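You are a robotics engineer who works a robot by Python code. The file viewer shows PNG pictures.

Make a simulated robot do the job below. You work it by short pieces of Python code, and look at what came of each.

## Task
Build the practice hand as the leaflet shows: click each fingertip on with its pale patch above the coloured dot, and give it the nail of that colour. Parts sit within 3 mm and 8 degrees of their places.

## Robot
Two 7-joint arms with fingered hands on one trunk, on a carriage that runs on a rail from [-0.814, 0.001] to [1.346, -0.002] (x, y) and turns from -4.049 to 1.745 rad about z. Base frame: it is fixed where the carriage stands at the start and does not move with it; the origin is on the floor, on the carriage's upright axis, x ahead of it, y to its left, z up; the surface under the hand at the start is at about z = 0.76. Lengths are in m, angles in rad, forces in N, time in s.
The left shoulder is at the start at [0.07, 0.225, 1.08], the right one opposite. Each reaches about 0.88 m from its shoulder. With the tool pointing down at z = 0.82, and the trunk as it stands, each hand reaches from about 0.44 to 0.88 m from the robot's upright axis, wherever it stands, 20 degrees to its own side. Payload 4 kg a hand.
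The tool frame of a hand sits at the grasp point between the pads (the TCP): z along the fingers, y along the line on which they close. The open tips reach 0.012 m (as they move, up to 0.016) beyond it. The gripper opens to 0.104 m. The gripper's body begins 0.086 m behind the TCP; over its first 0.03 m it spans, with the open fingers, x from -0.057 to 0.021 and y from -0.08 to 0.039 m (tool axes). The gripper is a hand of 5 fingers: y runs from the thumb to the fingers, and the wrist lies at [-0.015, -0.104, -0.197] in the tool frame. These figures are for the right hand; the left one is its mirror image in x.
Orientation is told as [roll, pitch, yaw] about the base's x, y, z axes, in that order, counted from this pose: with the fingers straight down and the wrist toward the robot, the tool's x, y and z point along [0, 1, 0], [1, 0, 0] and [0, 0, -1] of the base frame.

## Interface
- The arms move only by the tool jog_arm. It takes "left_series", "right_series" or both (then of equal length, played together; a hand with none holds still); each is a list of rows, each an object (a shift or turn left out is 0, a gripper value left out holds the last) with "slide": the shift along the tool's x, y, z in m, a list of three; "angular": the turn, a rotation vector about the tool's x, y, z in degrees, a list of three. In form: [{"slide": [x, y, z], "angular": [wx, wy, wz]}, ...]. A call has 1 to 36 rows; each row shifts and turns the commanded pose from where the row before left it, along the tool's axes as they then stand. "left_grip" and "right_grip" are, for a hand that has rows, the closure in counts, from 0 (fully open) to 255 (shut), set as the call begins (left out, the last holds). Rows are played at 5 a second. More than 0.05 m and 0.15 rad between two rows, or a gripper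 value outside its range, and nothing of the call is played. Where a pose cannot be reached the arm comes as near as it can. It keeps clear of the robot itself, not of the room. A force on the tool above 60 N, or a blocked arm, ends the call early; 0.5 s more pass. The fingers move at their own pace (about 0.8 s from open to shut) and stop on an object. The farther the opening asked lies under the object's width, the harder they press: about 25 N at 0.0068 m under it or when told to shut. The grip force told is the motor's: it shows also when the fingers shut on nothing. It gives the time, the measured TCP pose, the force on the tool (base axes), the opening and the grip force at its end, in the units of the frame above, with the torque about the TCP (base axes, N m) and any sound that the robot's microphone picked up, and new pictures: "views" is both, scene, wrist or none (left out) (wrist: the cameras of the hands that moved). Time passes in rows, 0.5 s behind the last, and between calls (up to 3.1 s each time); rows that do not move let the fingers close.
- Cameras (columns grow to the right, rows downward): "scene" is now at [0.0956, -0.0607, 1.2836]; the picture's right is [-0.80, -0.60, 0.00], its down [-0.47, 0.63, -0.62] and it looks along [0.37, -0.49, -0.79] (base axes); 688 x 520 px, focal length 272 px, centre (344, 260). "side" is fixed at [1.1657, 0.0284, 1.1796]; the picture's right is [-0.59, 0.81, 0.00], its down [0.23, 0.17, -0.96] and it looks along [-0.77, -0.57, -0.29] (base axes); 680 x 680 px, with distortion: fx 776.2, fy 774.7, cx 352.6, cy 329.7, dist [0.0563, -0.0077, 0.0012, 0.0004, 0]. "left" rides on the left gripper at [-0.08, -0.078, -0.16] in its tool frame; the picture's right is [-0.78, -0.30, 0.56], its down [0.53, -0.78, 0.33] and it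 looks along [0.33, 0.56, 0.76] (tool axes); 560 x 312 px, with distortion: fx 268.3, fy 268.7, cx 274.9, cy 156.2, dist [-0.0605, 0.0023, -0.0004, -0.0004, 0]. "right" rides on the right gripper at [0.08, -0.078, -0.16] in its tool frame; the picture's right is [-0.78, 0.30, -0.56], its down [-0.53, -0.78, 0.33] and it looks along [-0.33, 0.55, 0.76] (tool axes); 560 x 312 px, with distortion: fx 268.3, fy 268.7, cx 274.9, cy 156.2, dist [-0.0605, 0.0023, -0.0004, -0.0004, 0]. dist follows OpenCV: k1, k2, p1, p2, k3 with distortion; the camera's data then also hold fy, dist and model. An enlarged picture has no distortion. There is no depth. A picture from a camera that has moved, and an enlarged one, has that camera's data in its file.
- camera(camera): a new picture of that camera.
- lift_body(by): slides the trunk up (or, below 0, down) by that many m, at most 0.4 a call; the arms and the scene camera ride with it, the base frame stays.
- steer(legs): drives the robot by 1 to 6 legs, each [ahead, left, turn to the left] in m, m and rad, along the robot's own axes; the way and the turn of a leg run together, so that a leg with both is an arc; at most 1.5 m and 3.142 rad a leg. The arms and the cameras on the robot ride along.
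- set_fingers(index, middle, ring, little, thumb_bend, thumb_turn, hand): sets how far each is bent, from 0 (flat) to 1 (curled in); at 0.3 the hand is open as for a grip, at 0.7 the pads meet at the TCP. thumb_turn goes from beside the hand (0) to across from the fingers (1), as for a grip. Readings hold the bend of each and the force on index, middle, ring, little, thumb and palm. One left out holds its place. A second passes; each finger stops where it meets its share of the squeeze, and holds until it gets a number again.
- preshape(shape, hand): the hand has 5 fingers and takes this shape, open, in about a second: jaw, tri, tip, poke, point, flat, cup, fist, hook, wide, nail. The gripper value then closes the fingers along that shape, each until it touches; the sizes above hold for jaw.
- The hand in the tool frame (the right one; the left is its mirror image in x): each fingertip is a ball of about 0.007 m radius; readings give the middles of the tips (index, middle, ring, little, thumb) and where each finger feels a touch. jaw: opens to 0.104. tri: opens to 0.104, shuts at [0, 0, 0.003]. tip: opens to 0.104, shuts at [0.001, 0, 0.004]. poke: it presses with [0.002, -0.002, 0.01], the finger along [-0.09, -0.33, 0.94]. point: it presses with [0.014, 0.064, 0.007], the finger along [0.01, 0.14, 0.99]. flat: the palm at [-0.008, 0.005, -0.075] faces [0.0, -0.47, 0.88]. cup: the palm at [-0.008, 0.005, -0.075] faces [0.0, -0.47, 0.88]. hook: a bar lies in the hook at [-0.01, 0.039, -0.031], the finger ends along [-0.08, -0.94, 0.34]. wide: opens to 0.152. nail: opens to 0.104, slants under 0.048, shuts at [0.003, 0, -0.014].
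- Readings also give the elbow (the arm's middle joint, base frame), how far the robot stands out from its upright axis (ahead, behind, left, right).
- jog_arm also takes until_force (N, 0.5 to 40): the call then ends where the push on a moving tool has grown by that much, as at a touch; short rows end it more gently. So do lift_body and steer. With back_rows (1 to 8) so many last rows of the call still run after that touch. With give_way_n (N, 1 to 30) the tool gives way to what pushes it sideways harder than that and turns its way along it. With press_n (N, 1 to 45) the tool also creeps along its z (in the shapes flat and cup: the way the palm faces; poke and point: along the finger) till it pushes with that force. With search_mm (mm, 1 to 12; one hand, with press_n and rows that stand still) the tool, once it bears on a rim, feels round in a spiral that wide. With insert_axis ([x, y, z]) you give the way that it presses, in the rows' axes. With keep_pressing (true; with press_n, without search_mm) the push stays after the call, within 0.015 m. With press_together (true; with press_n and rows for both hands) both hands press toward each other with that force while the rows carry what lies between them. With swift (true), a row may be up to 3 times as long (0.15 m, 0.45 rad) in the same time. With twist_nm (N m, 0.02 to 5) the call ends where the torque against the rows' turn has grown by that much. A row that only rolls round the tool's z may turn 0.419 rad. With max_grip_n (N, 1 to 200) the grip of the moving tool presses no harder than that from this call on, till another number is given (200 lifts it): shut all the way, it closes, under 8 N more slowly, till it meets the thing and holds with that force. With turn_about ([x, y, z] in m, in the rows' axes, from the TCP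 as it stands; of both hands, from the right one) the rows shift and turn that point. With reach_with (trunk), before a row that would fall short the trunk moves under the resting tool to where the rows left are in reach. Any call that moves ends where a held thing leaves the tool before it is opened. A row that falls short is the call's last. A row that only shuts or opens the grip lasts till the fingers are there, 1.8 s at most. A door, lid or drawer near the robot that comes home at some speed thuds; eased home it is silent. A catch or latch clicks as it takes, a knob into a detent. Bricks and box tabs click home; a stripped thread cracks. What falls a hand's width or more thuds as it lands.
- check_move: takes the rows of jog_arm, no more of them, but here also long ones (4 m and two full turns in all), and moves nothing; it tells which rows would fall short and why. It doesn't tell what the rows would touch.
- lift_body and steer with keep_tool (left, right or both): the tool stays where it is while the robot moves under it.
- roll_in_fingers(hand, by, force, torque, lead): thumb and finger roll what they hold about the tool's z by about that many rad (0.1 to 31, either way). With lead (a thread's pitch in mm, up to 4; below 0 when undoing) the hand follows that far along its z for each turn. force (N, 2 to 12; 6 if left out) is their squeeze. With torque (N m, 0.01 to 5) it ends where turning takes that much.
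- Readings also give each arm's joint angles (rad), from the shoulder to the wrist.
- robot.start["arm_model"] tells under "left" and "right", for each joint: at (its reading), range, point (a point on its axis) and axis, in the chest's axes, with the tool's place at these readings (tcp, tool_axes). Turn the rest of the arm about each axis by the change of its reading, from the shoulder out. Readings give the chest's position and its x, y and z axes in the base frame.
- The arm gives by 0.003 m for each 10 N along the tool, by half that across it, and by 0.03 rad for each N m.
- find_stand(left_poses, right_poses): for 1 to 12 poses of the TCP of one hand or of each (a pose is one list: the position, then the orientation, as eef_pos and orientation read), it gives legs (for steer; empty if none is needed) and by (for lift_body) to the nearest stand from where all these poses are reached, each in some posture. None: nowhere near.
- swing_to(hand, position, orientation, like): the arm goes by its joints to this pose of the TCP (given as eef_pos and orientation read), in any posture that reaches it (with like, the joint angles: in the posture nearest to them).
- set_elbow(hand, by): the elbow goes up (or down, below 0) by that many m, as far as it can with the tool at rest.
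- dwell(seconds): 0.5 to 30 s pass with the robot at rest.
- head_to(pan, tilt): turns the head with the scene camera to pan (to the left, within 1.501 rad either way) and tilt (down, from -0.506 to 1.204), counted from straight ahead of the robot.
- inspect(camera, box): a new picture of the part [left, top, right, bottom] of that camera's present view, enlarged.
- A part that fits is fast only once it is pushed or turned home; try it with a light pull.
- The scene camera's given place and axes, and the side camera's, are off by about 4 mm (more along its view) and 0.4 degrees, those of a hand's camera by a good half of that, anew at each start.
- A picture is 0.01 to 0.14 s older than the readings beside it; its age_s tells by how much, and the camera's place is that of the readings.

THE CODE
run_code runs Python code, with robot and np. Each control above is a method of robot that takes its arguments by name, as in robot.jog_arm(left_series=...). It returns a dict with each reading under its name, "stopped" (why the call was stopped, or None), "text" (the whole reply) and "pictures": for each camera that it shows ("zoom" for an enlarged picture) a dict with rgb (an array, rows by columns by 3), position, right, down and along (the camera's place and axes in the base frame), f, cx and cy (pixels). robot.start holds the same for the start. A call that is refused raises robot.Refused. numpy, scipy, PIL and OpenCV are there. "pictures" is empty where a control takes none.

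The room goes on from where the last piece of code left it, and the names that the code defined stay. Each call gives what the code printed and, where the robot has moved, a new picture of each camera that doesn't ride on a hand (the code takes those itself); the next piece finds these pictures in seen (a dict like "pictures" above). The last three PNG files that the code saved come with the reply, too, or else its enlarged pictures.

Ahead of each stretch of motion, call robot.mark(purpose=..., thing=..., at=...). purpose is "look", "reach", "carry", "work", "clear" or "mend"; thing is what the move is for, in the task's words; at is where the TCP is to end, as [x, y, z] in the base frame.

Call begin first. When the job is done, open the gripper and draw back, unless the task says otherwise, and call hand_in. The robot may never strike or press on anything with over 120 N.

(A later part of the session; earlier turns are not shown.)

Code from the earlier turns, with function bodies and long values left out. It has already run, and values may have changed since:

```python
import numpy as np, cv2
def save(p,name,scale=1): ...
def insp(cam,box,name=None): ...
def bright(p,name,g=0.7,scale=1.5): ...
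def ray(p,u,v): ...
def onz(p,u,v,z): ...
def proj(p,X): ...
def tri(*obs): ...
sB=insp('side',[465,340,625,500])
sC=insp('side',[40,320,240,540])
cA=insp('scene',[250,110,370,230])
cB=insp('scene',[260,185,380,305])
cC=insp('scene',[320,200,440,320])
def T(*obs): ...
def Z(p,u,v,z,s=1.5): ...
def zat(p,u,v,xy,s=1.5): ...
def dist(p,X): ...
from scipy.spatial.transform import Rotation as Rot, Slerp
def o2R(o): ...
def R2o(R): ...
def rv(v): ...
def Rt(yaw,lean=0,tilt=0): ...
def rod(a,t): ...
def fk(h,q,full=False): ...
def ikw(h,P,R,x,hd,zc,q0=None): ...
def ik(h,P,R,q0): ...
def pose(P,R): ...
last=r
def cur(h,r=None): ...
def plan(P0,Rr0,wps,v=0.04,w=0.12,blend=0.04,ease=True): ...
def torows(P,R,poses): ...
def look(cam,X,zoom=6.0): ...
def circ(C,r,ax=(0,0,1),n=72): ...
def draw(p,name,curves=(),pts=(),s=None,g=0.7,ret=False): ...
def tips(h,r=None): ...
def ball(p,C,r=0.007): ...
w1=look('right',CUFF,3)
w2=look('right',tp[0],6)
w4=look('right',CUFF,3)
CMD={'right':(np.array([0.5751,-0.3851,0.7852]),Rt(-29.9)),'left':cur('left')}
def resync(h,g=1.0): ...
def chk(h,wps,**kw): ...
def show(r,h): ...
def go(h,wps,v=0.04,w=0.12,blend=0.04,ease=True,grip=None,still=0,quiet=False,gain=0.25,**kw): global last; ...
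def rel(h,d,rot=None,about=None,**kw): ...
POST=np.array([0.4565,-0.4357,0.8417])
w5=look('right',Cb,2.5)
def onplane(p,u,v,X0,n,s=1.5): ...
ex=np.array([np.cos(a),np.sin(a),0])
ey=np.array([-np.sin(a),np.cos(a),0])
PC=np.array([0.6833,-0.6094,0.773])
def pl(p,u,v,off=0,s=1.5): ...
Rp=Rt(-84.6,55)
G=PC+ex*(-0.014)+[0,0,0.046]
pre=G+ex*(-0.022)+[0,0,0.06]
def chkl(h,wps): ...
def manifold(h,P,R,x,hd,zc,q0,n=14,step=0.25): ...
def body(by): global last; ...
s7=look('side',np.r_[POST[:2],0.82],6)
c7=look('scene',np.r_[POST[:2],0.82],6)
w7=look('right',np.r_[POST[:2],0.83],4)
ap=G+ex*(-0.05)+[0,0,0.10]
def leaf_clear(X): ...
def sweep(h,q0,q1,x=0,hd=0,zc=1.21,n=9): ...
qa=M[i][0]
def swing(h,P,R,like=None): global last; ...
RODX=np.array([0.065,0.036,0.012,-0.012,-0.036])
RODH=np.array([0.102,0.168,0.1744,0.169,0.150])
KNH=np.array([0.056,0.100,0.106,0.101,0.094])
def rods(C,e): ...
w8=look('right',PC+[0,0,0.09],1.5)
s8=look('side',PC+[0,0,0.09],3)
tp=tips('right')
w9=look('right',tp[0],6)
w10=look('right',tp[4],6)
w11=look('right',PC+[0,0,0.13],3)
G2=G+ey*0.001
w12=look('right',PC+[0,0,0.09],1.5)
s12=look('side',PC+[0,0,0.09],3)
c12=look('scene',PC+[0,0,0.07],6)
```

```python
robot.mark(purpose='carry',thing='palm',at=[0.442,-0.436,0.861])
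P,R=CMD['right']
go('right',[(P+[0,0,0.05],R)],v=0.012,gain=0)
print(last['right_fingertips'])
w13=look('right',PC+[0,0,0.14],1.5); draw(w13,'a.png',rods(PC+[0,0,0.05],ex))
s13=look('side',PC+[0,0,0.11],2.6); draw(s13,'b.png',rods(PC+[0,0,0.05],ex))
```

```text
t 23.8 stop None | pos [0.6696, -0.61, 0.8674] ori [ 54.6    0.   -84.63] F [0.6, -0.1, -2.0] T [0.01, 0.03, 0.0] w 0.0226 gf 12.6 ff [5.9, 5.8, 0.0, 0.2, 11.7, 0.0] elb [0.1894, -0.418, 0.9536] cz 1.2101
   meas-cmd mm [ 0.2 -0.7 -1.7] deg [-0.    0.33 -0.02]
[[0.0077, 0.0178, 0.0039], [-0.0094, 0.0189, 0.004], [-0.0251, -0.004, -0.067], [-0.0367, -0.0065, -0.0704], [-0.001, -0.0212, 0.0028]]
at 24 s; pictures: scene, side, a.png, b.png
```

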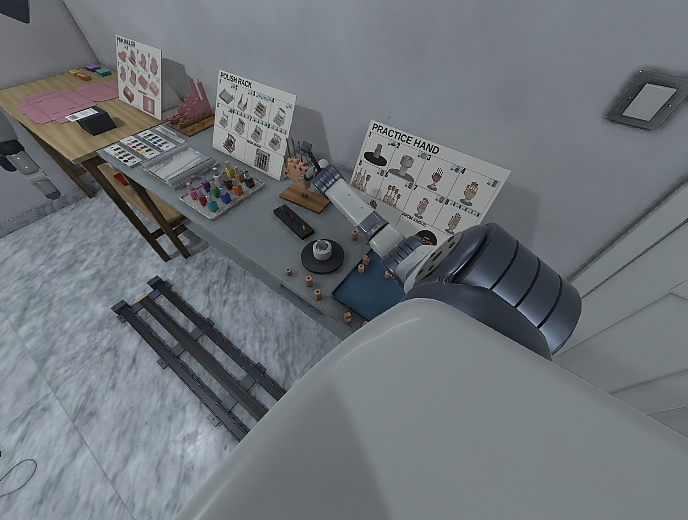

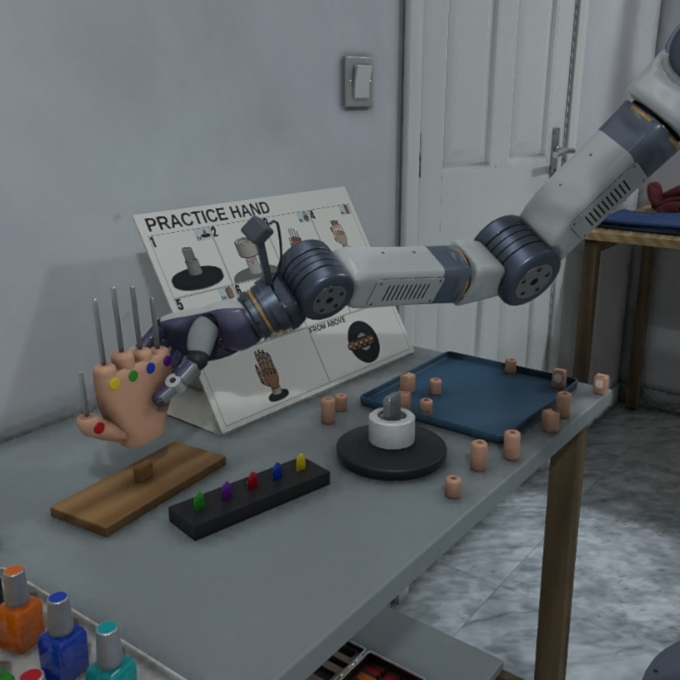

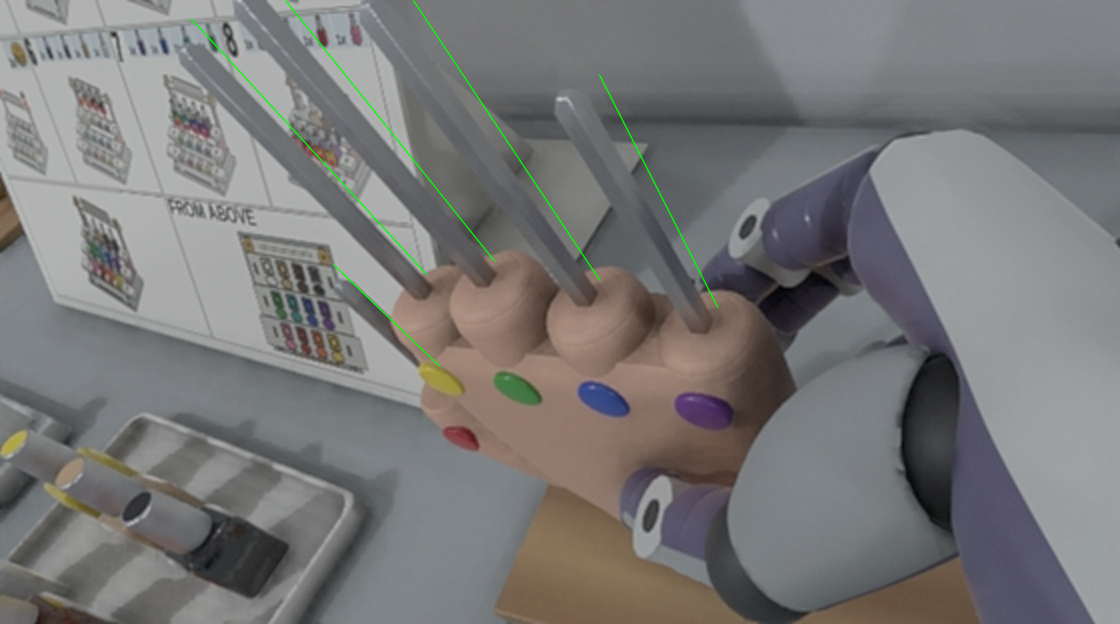

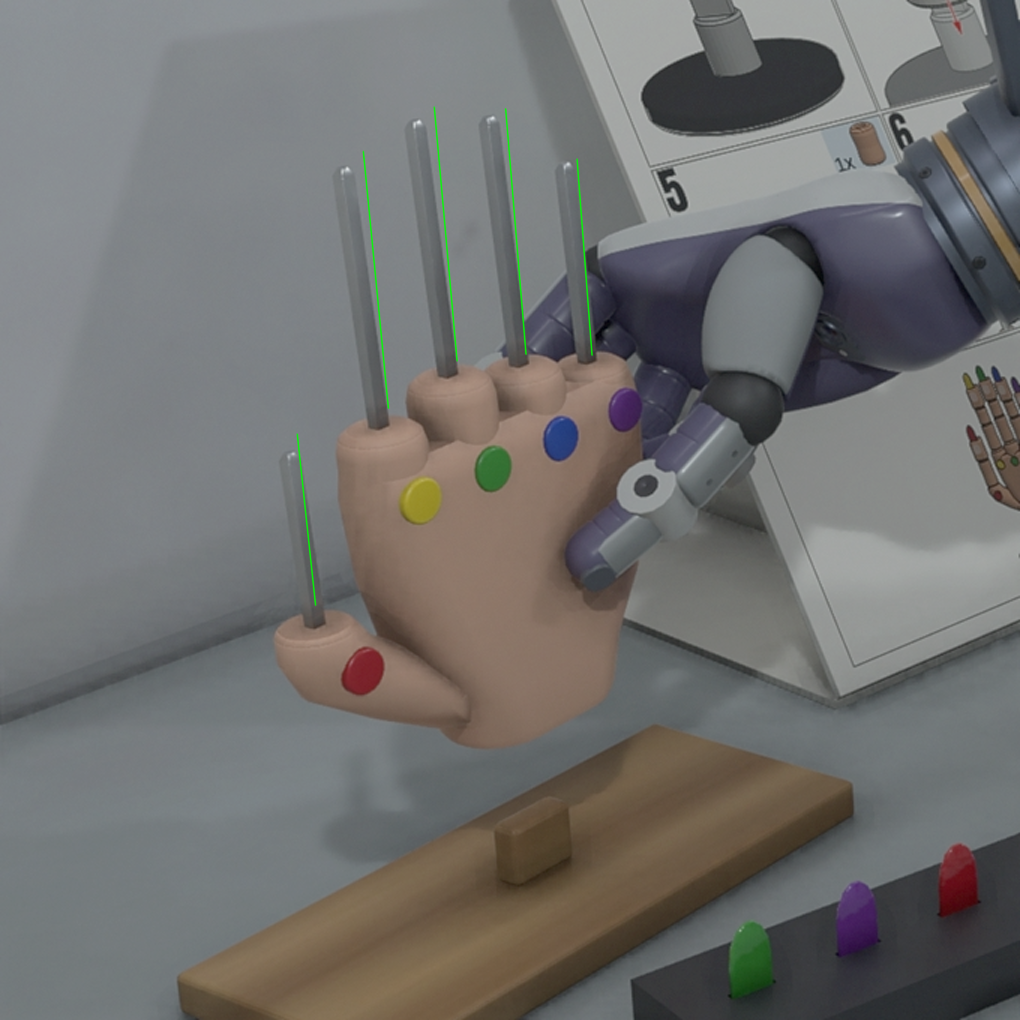

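```python
Rq=Rt(-88.7,52.5)
tg=np.array([0.4435,-0.4362,0.902])
wps=[(np.array([0.655,-0.595,0.915]),Rp),(tg+[0.01,-0.008,0.015],Rq),(tg,Rq)]
chk('right',wps,v=0.03)
go('right',wps,v=0.03,grip=214,blend=0.03)
print(last['right_fingertips'],last['right_joint angles'])
a=np.radians(1.3); e2=np.array([np.cos(a),np.sin(a),0]); C2=np.r_[POST[:2],0.855]
w14=look('right',C2+[0,0,0.09],1.3); draw(w14,'a.png',rods(C2,e2))
s14=look('side',C2+[0,0,0.07],3); draw(s14,'b.png',rods(C2,e2),[POST])
c14=look('scene',C2+[0,0,0.06],5); draw(c14,'c.png',rods(C2,e2),[POST])
```

```text
13 rows: every row is in reach
t 26.8 stop None | pos [0.4429, -0.4366, 0.9022] ori [ 52.65   0.17 -88.64] F [0.0, 0.7, -2.1] T [0.03, 0.03, 0.01] w 0.0208 gf 14.8 ff [6.6, 7.6, 0.1, 0.0, 14.2, 0.0] elb [-0.0287, -0.3415, 0.9063] cz 1.2106
   meas-cmd mm [-0.6 -0.4  0.2] deg [ 0.18 -0.15  0.06]
[[0.0095, 0.0174, 0.0037], [-0.0092, 0.0179, 0.004], [-0.0251, -0.004, -0.067], [-0.0367, -0.0065, -0.0704], [-0.001, -0.0212, 0.0028]] [-0.375, 0.333, 0.258, 2.297, -0.293, -1.162, 1.925]
at 27 s; pictures: scene, side, a.png, b.png, c.png
```

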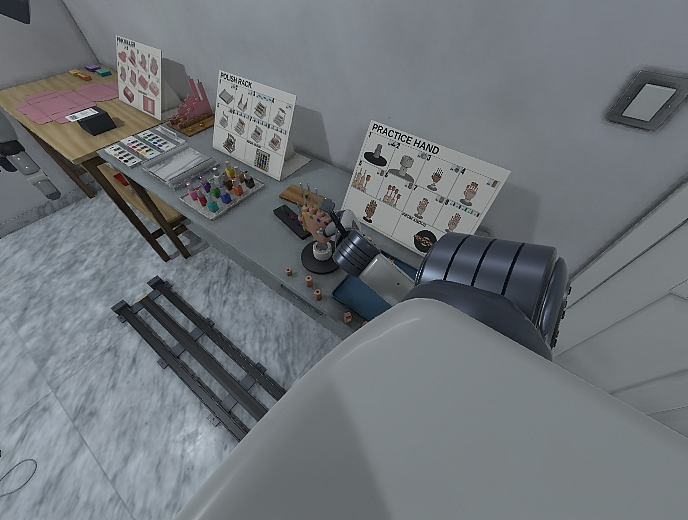

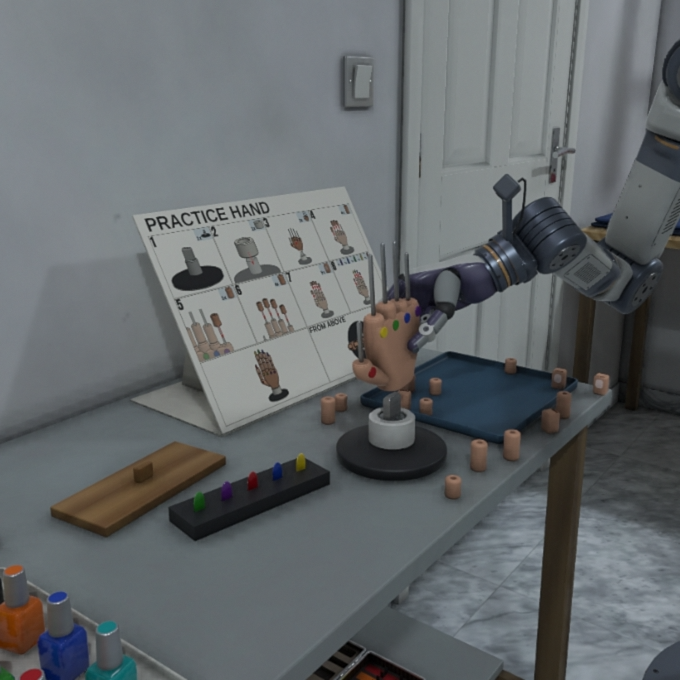

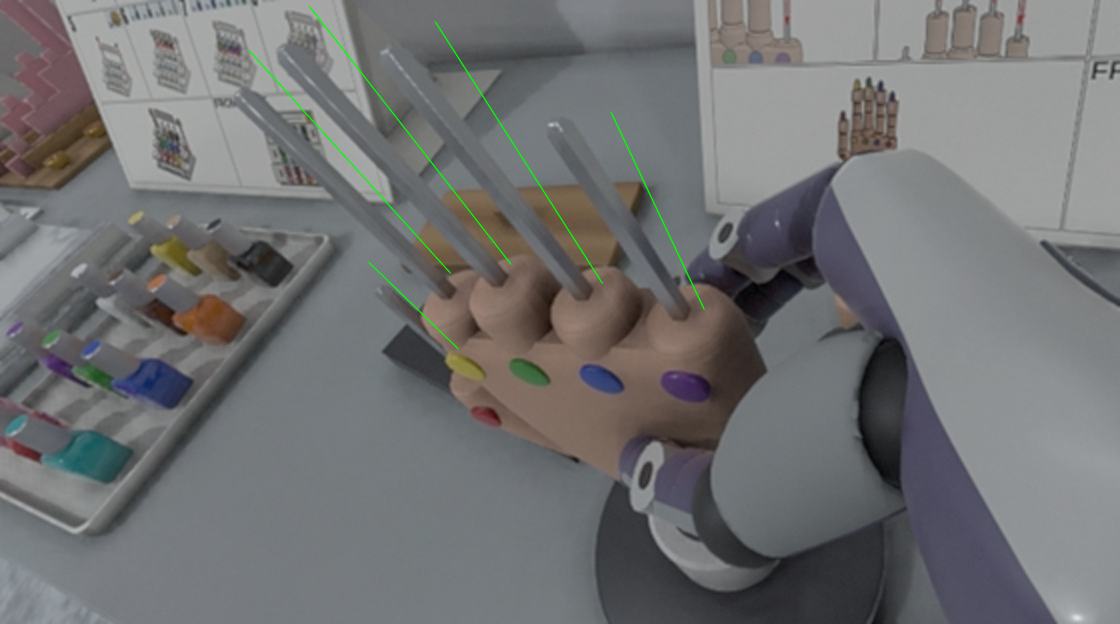

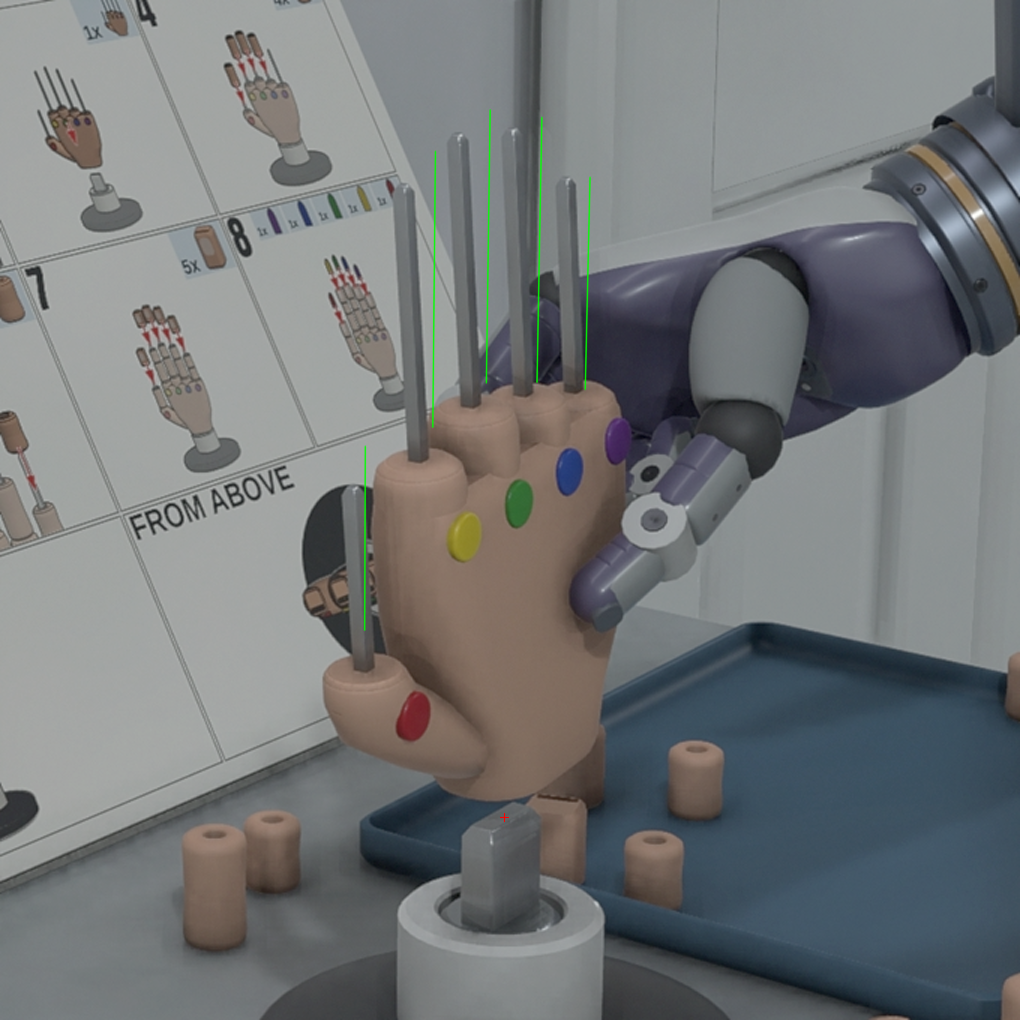

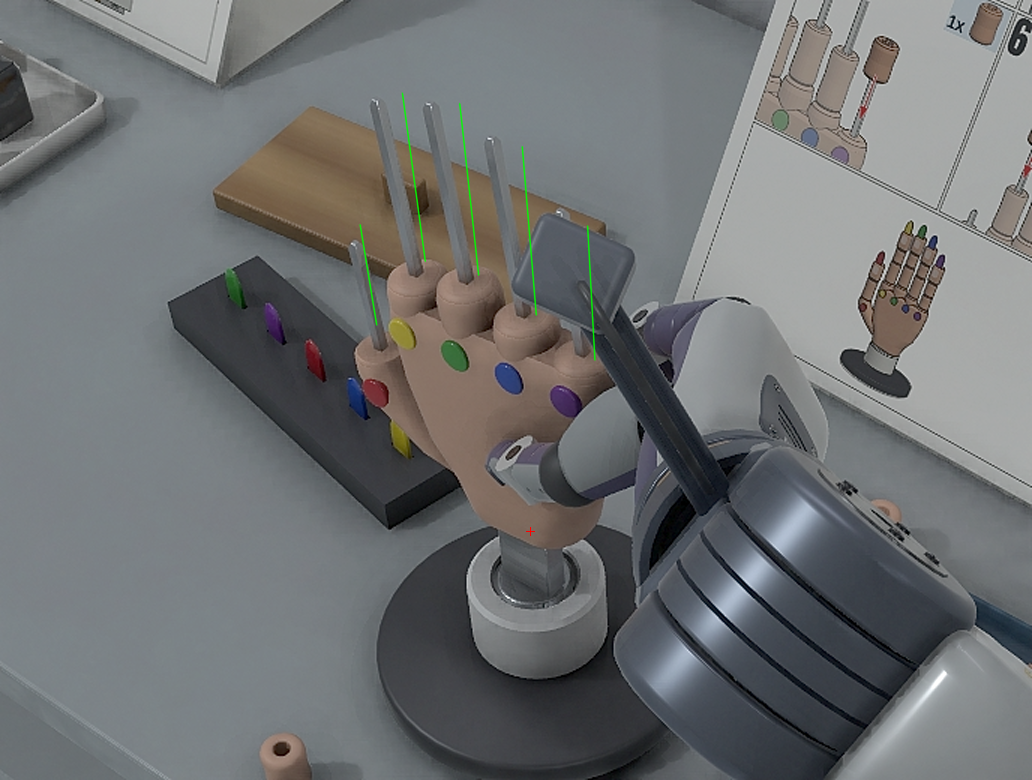

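```python
def T3(*obs): return tri(*[(p,u/1.5,v/1.5) for p,u,v in obs])
old=[T3((sC,*a),(cA,*b))[0] for a,b in [((268,440),(320,134)),((506,49),(430,25)),((588,101),(480,83)),((343,694),(333,264)),((416,495),(357,203)),((499,457),(398,217)),((576,421),(438,231)),((650,387),(482,245))]]
res=[T3((s14,*a),(c14,*b)) for a,b in [((352,487),(355,241)),((512,129),(492,138)),((566,178),(561,210)),((414,716),(376,393)),((465,537),(402,333)),((519,503),(455,355)),((569,472),(509,378)),((618,441),(566,402))]]
new=np.array([r[0] for r in res]); print([round(r[1][0]*1000,1) for r in res]); old=np.array(old)
Q,rs=Rot.align_vectors(new-new.mean(0),old-old.mean(0)); print('rot',np.degrees(Q.as_rotvec()),rs)
# mortise from the board's peg
pg=T3((s13,533,814),(c14,404,180)); print('peg top',pg)
base=Q.apply(PC-old.mean(0))+new.mean(0); print('palm foot now',base)
print('tenon',T3((s7,505,355),(c7,511,342)),T3((s7,505,355),(cB,502,131)))
q=[Z(w7,u,v,0.8405,2) for u,v in [(553,218),(600,216),(609,378),(564,383)]]; d=(q[0]+q[1]-q[2]-q[3])/2; print(np.mean(q,0),np.degrees(np.arctan2(d[1],d[0])))
print('ex now',Q.apply(ex),'ez',Q.apply([0,0,1]))
```

```text
[np.float64(0.3), np.float64(0.7), np.float64(0.3), np.float64(0.3), np.float64(0.2), np.float64(0.1), np.float64(0.1), np.float64(0.1)]
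rot [-0.2325  5.9417 -4.2724] 0.0007880154375247102
peg top (array([ 0.6826, -0.6082,  0.7915]), [np.float64(0.0016105477582242437), np.float64(0.0016105477582242349)])
palm foot now [ 0.4516 -0.436   0.8546]
tenon (array([ 0.4571, -0.4364,  0.8419]), [np.float64(4.972762043126285e-05), np.float64(4.972762043098988e-05)]) (array([ 0.457 , -0.4361,  0.8416]), [np.float64(0.0005190093284356943), np.float64(0.0005190093284357039)])
[ 0.4563 -0.4327  0.8405] 0.42522426441490474
ex now [ 0.9944  0.0196 -0.1036] ez [0.1036 0.0002 0.9946]
at 27 s; pictures: none, as the robot has not moved
```

```python
TEN=np.array([0.457,-0.4363,0.8418])
rel('right',np.r_[TEN[:2]-base[:2],-0.007],rot=[0,-6.0,-0.2],about=base,w=0.05)
C2=np.r_[TEN[:2],0.8476]; a=np.radians(0.9); e2=np.array([np.cos(a),np.sin(a),0])
s15=look('side',C2+[0,0,0.07],3); draw(s15,'b.png',rods(C2,e2),[TEN])
c15=look('scene',C2+[0,0,0.06],5); draw(c15,'c.png',rods(C2,e2),[TEN])
```

```text
t 28.1 stop None | pos [0.4434, -0.4361, 0.8938] ori [ 58.79   0.11 -88.98] F [0.1, 0.4, -0.7] T [0.01, 0.05, 0.01] w 0.0208 gf 15.2 ff [6.6, 7.6, 0.0, 0.1, 14.3, 0.1] elb [-0.0437, -0.3212, 0.9046] cz 1.2104
   meas-cmd mm [-0.4  0.4 -0.1] deg [ 0.2  -0.24 -0.09]
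at 28 s; pictures: scene, side, b.png, c.png
```

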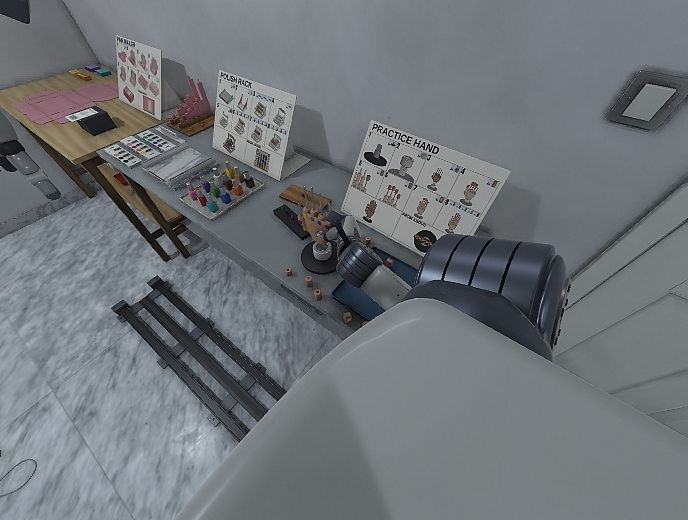

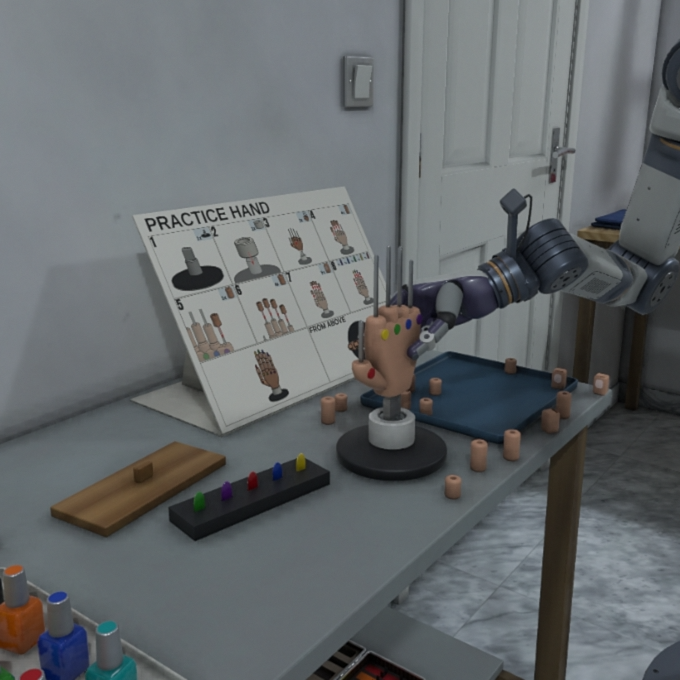

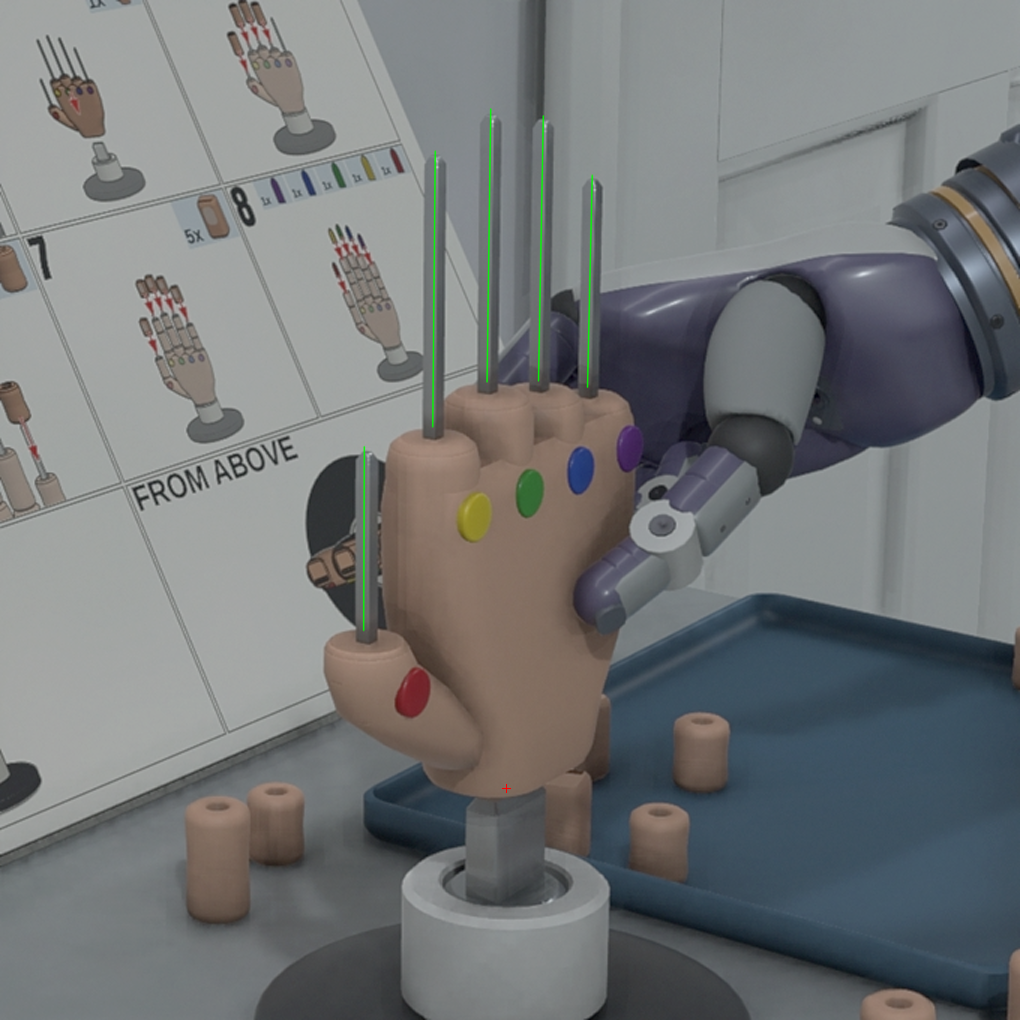

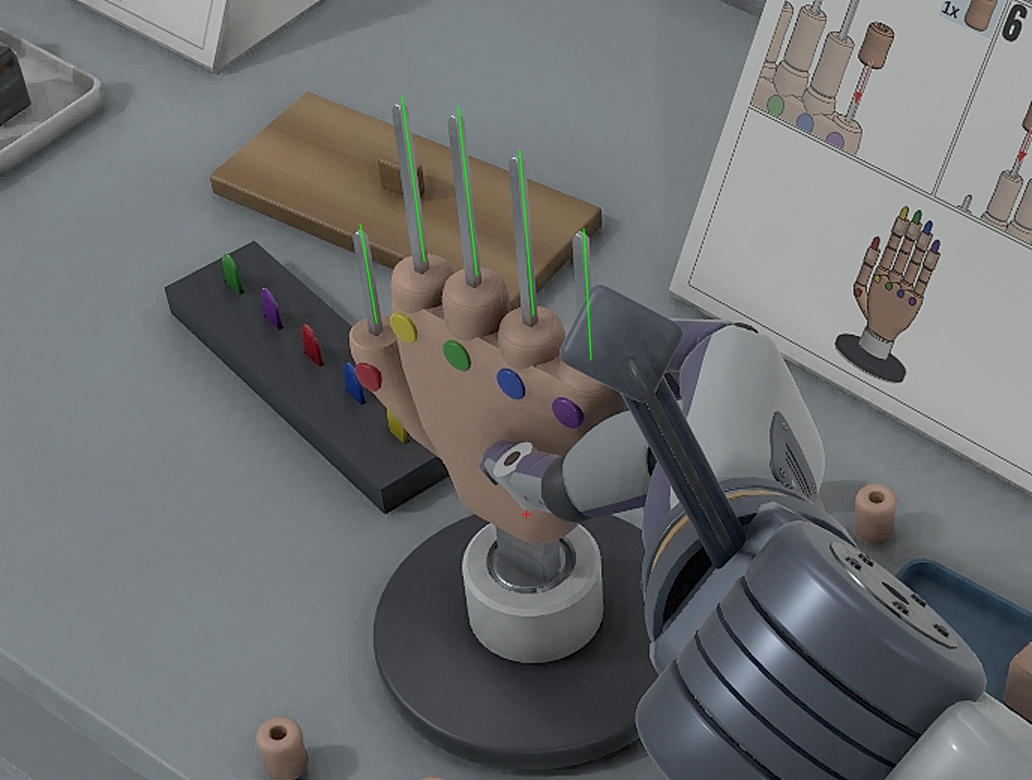

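```python
def down(h,d,f,v=0.004,lat=(0,0),**kw):
    "straight descent with a force stop; keeps the commanded x, y"
    P,R=CMD[h]; P0,_=cur(h); Pn=P+[lat[0],lat[1],-d]
    r=go(h,[(Pn,R)],v=v,ease=False,until_force=f,gain=0,**kw)
    if r['stopped']:
        z=cur(h)[0][2]; t=np.clip((P[2]-z)/d,0,1); CMD[h]=(np.array([P[0]+lat[0]*t,P[1]+lat[1]*t,z]),R)
    return r
down('right',0.04,6,lat=(-0.0005,-0.0004))
C2=np.r_[TEN[:2],0.814]
s16=look('side',C2+[0,0,0.07],3); draw(s16,'b.png',rods(C2,e2),[TEN])
c16=look('scene',C2+[0,0,0.06],5); draw(c16,'c.png',rods(C2,e2),[TEN])
```

```text
t 31.0 stop stopped in row 11 (right hand): the force on the tool changed by as much as was asked; the commanded pose now lies on the row's line, as far along as the tool got | pos [0.4433, -0.4376, 0.8609] ori [ 59.19  -0.29 -88.87] F [-0.3, -1.2, 1.1] T [-0.02, 0.04, 0.0] w 0.0211 gf 15.4 ff [7.9, 8.0, 0.1, 0.0, 15.2, 0.0] elb [-0.0494, -0.3058, 0.9065] cz 1.2104
   >> stopped in row 11 (right hand): the force on the tool changed by as much as was asked; the commanded pose now lies on the row's line, as far along as the tool got
   meas-cmd mm [-0.  -0.7  7. ] deg [-0.19 -0.65  0.02]
at 31 s; pictures: scene, side, b.png, c.png
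```

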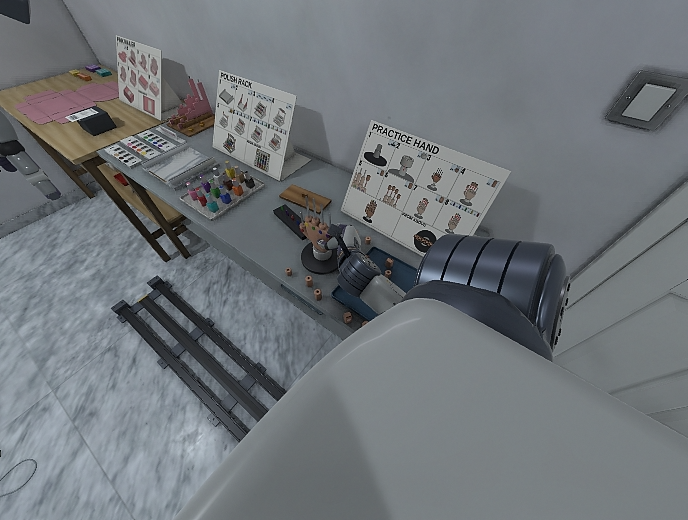

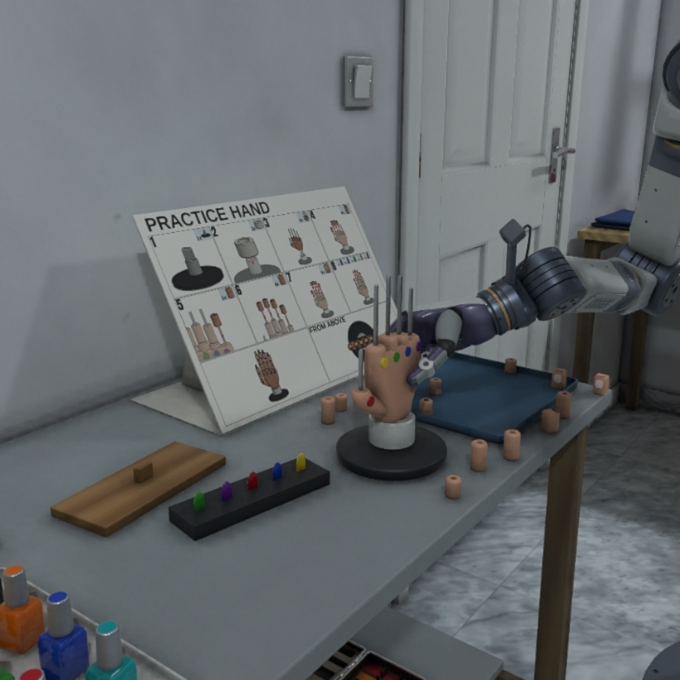

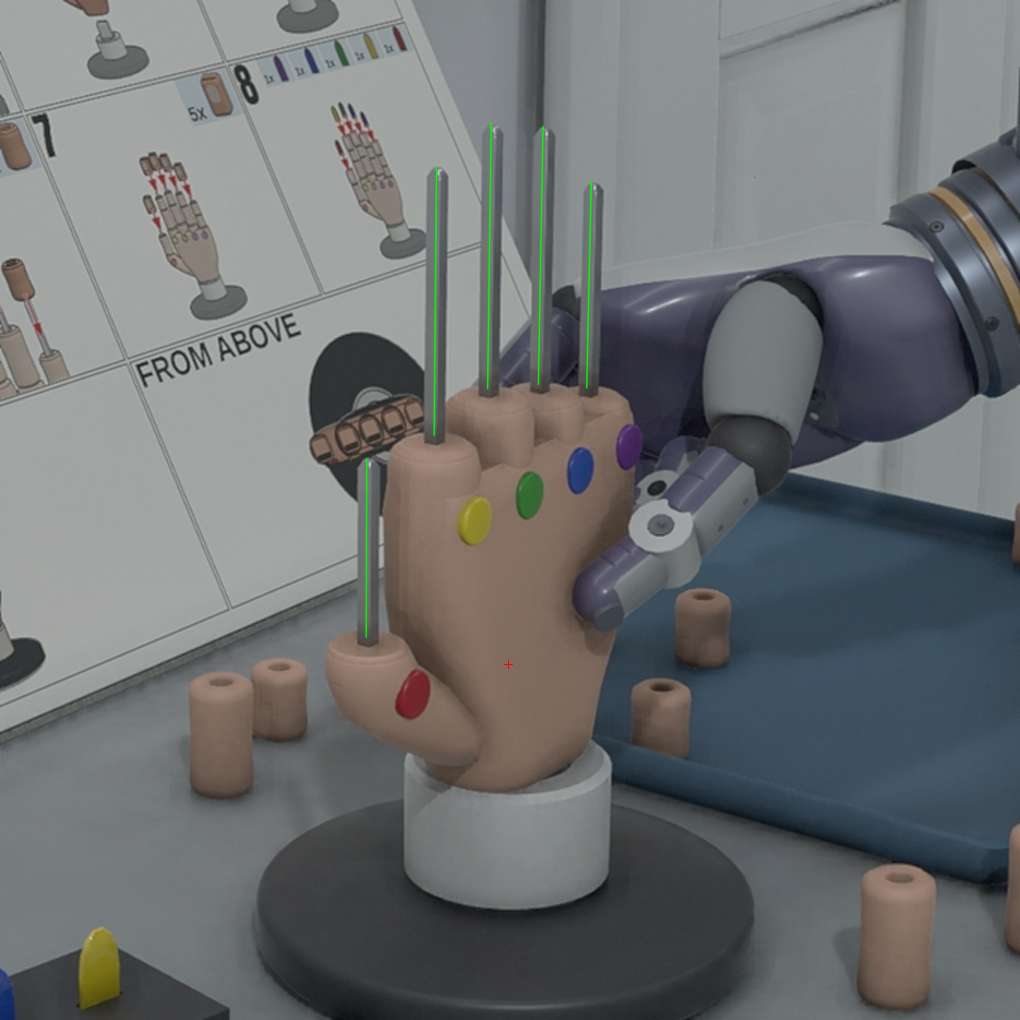

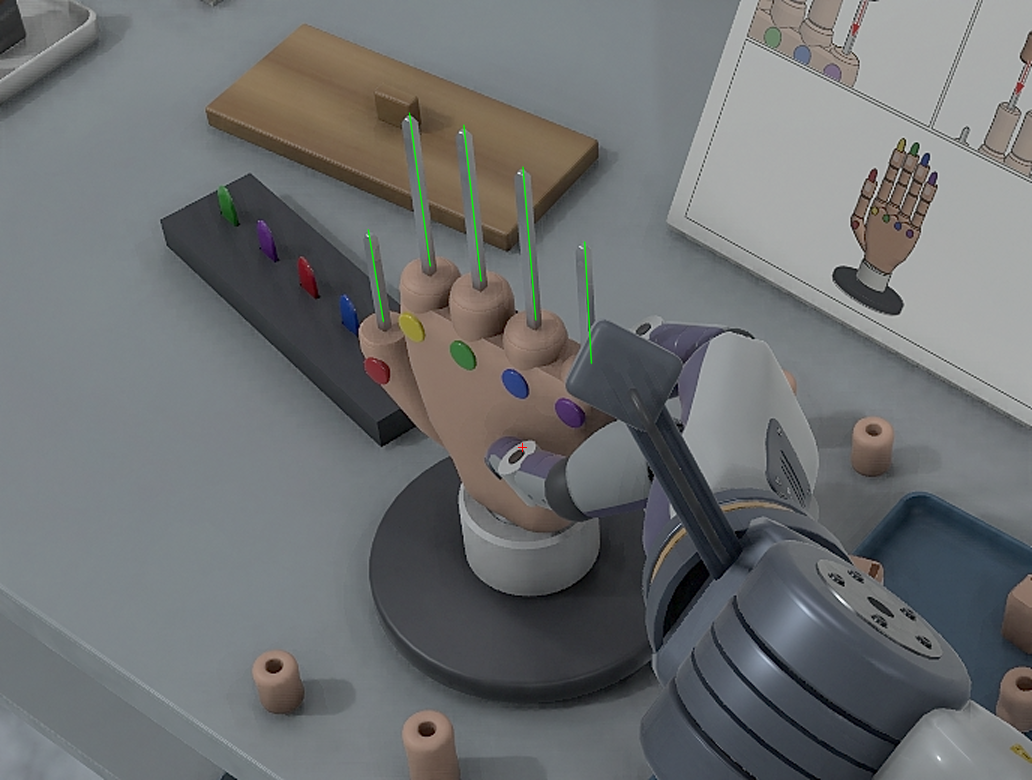

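```python
robot.mark(purpose='work',thing='palm',at=[0.443,-0.437,0.859])
down('right',0.007,12,v=0.0012)
print(last['right_fingertips'])
s17=look('side',C2+[0,0,0.03],6); draw(s17,'b.png',rods(C2,e2),[TEN])
```

```text
t 32.3 stop None | pos [0.4425, -0.4371, 0.8599] ori [ 59.19  -0.17 -88.92] F [-0.1, -1.1, 9.8] T [-0.04, -0.02, 0.01] w 0.0211 gf 15.6 ff [8.3, 9.2, 0.1, 0.0, 15.9, 0.0] elb [-0.0536, -0.3046, 0.9034] cz 1.2109
   meas-cmd mm [-0.9 -0.2  6. ] deg [-0.08 -0.65 -0.04]
[[0.0088, 0.0173, 0.0036], [-0.0092, 0.0179, 0.004], [-0.0251, -0.004, -0.067], [-0.0367, -0.0065, -0.0704], [0.0009, -0.0201, 0.0033]]
at 32 s; pictures: scene, side, b.png
```

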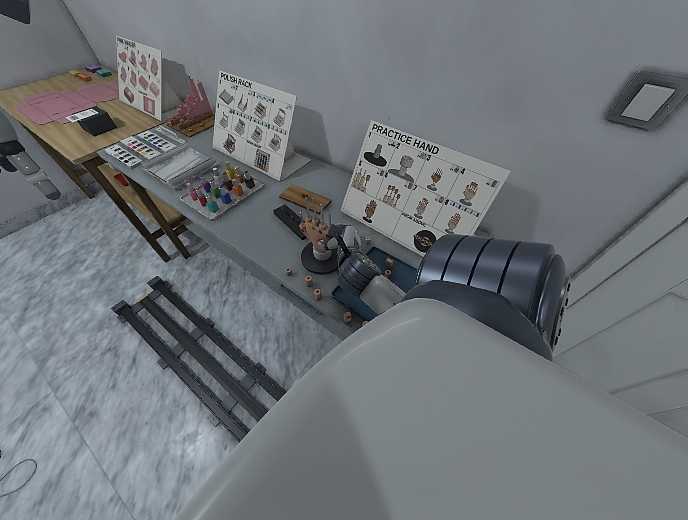

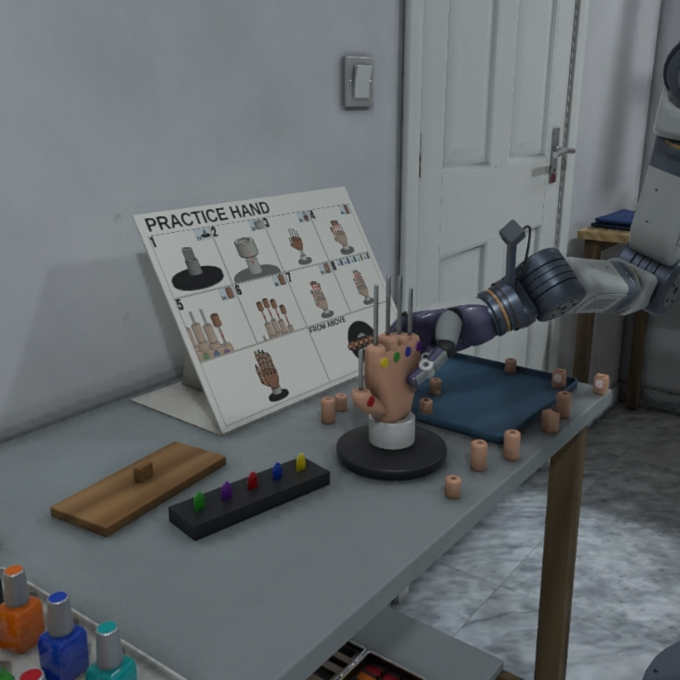

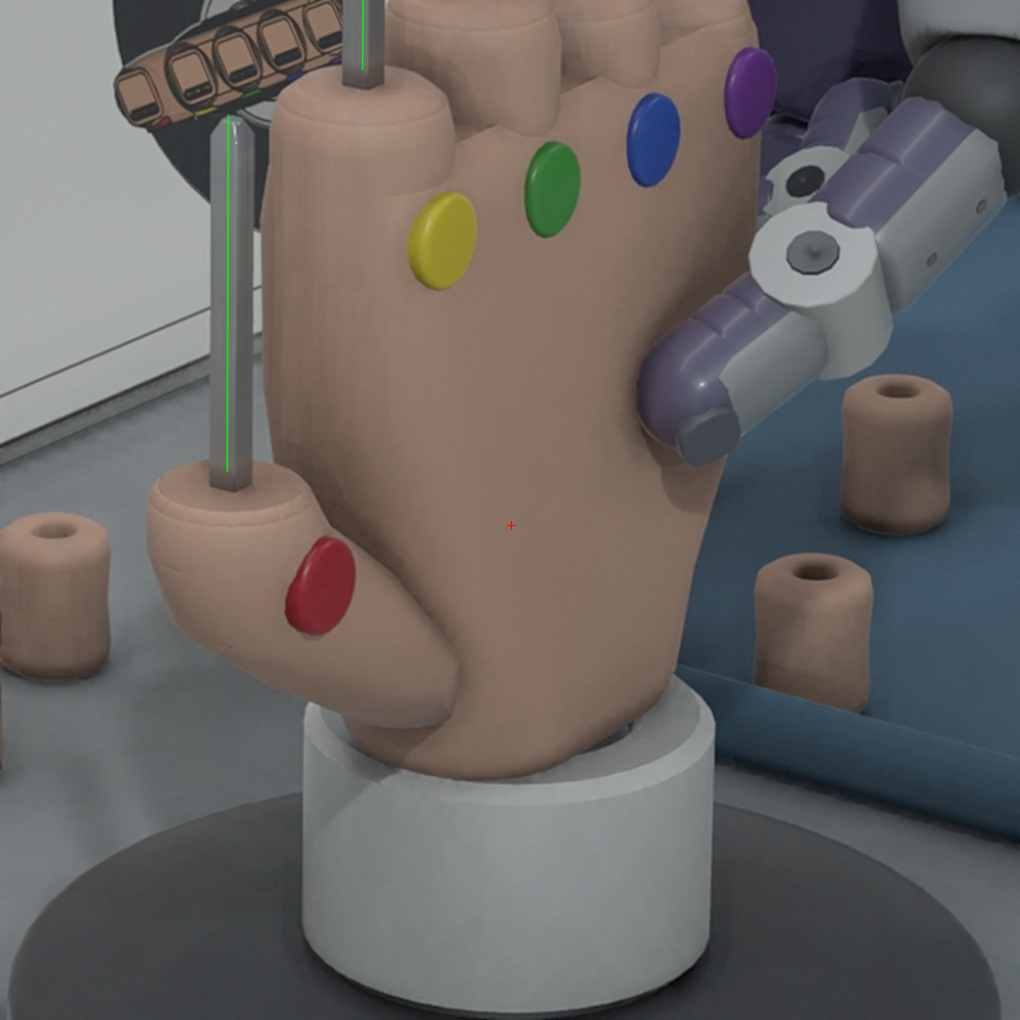

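```python
R=CMD['right'][1]; CMD['right']=(np.array([0.4433,-0.4369,0.8539]),R)
robot.mark(purpose='clear',thing='palm',at=[0.33,-0.42,1.04])
rel('right',[0,0,0.006],quiet=True)
go('right',[],grip=120,still=1,quiet=True)
P,R=CMD['right']
wps=[(P+[-0.075,0,0.05],R),(np.array([0.35,-0.43,1.04]),Rt(-60,40))]
chk('right',wps)
go('right',wps,v=0.035)
def slot(p,a,b,z,s=1.5):
    A=Z(p,*a,z,s);B=Z(p,*b,z,s);d=B-A;return (A+B)/2,np.linalg.norm(d),np.degrees(np.arctan2(d[1],d[0]))
print('tip1',slot(c7,(938,484),(929,512),0.7965),slot(s7,(579,314),(659,322),0.7965))
print('tip2',slot(cC,(625,170),(645,186),0.7965),slot(s7,(594,175),(648,157),0.7965))
print('tip3',slot(cC,(298,586),(332,577),0.791),slot(sB,(553,441),(590,461),0.791))
print('tip4',slot(sB,(573,194),(628,202),0.7965))
print('tip5',slot(sB,(835,229),(891,237),0.791))
s18=look('side',C2+[0,0,0.10],3.5); draw(s18,'b.png',rods(C2,e2))
c18=look('scene',C2+[0,0,0.09],6); draw(c18,'c.png',rods(C2,e2))
```

```text
10 rows: right hand would fall short: row 5, 6, 7, 8, 9, 10 (row 5: joint 4 at its end (1 is at the shoulder); short by 0.013 m and 0.052 rad; the last pose is in reach with the trunk moved by 0.1 m; with reach_with the robot looks for a place from which the rows are in reach)
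t 36.2 stop None | pos [0.3682, -0.4356, 0.9371] ori [ 54.72  -0.8  -82.62] F [0.6, 0.2, 0.0] T [-0.04, 0.0, 0.05] w 0.0554 gf 0.0 ff [0.0, 0.0, 0.0, 0.0, 0.0, 0.0] elb [-0.1281, -0.3648, 0.9694] cz 1.2098
   >> right hand out of reach, approached as far as the arm can: row 5 (row 5: joint 4 at its end (1 is at the shoulder); short by 0.01 m and 0.035 rad)
   meas-cmd mm [  18.2   -5.6 -102.9] deg [  3.99 -14.29 -22.39]
tip1 (array([ 0.3346, -0.4957,  0.7965]), np.float64(0.011968771904594533), np.float64(109.84778316728746)) (array([ 0.3391, -0.4936,  0.7965]), np.float64(0.012260277053564327), np.float64(110.8683810803152))
tip2 (array([ 0.2779, -0.5305,  0.7965]), np.float64(0.010903379770774201), np.float64(164.4362906867794)) (array([ 0.2832, -0.5291,  0.7965]), np.float64(0.012344796552255741), np.float64(168.60204057589112))
tip3 (array([ 0.2709, -0.3123,  0.791 ]), np.float64(0.011630970605856989), np.float64(-125.96666326018708)) (array([ 0.2727, -0.3103,  0.791 ]), np.float64(0.01134207330606223), np.float64(61.848295732631506))
tip4 (array([ 0.1426, -0.3577,  0.7965]), np.float64(0.012265479692648433), np.float64(100.92795957271244))
tip5 (array([ 0.1149, -0.3068,  0.791 ]), np.float64(0.012148474968833691), np.float64(101.33885534988539))
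at 36 s; pictures: scene, side, b.png, c.png
```

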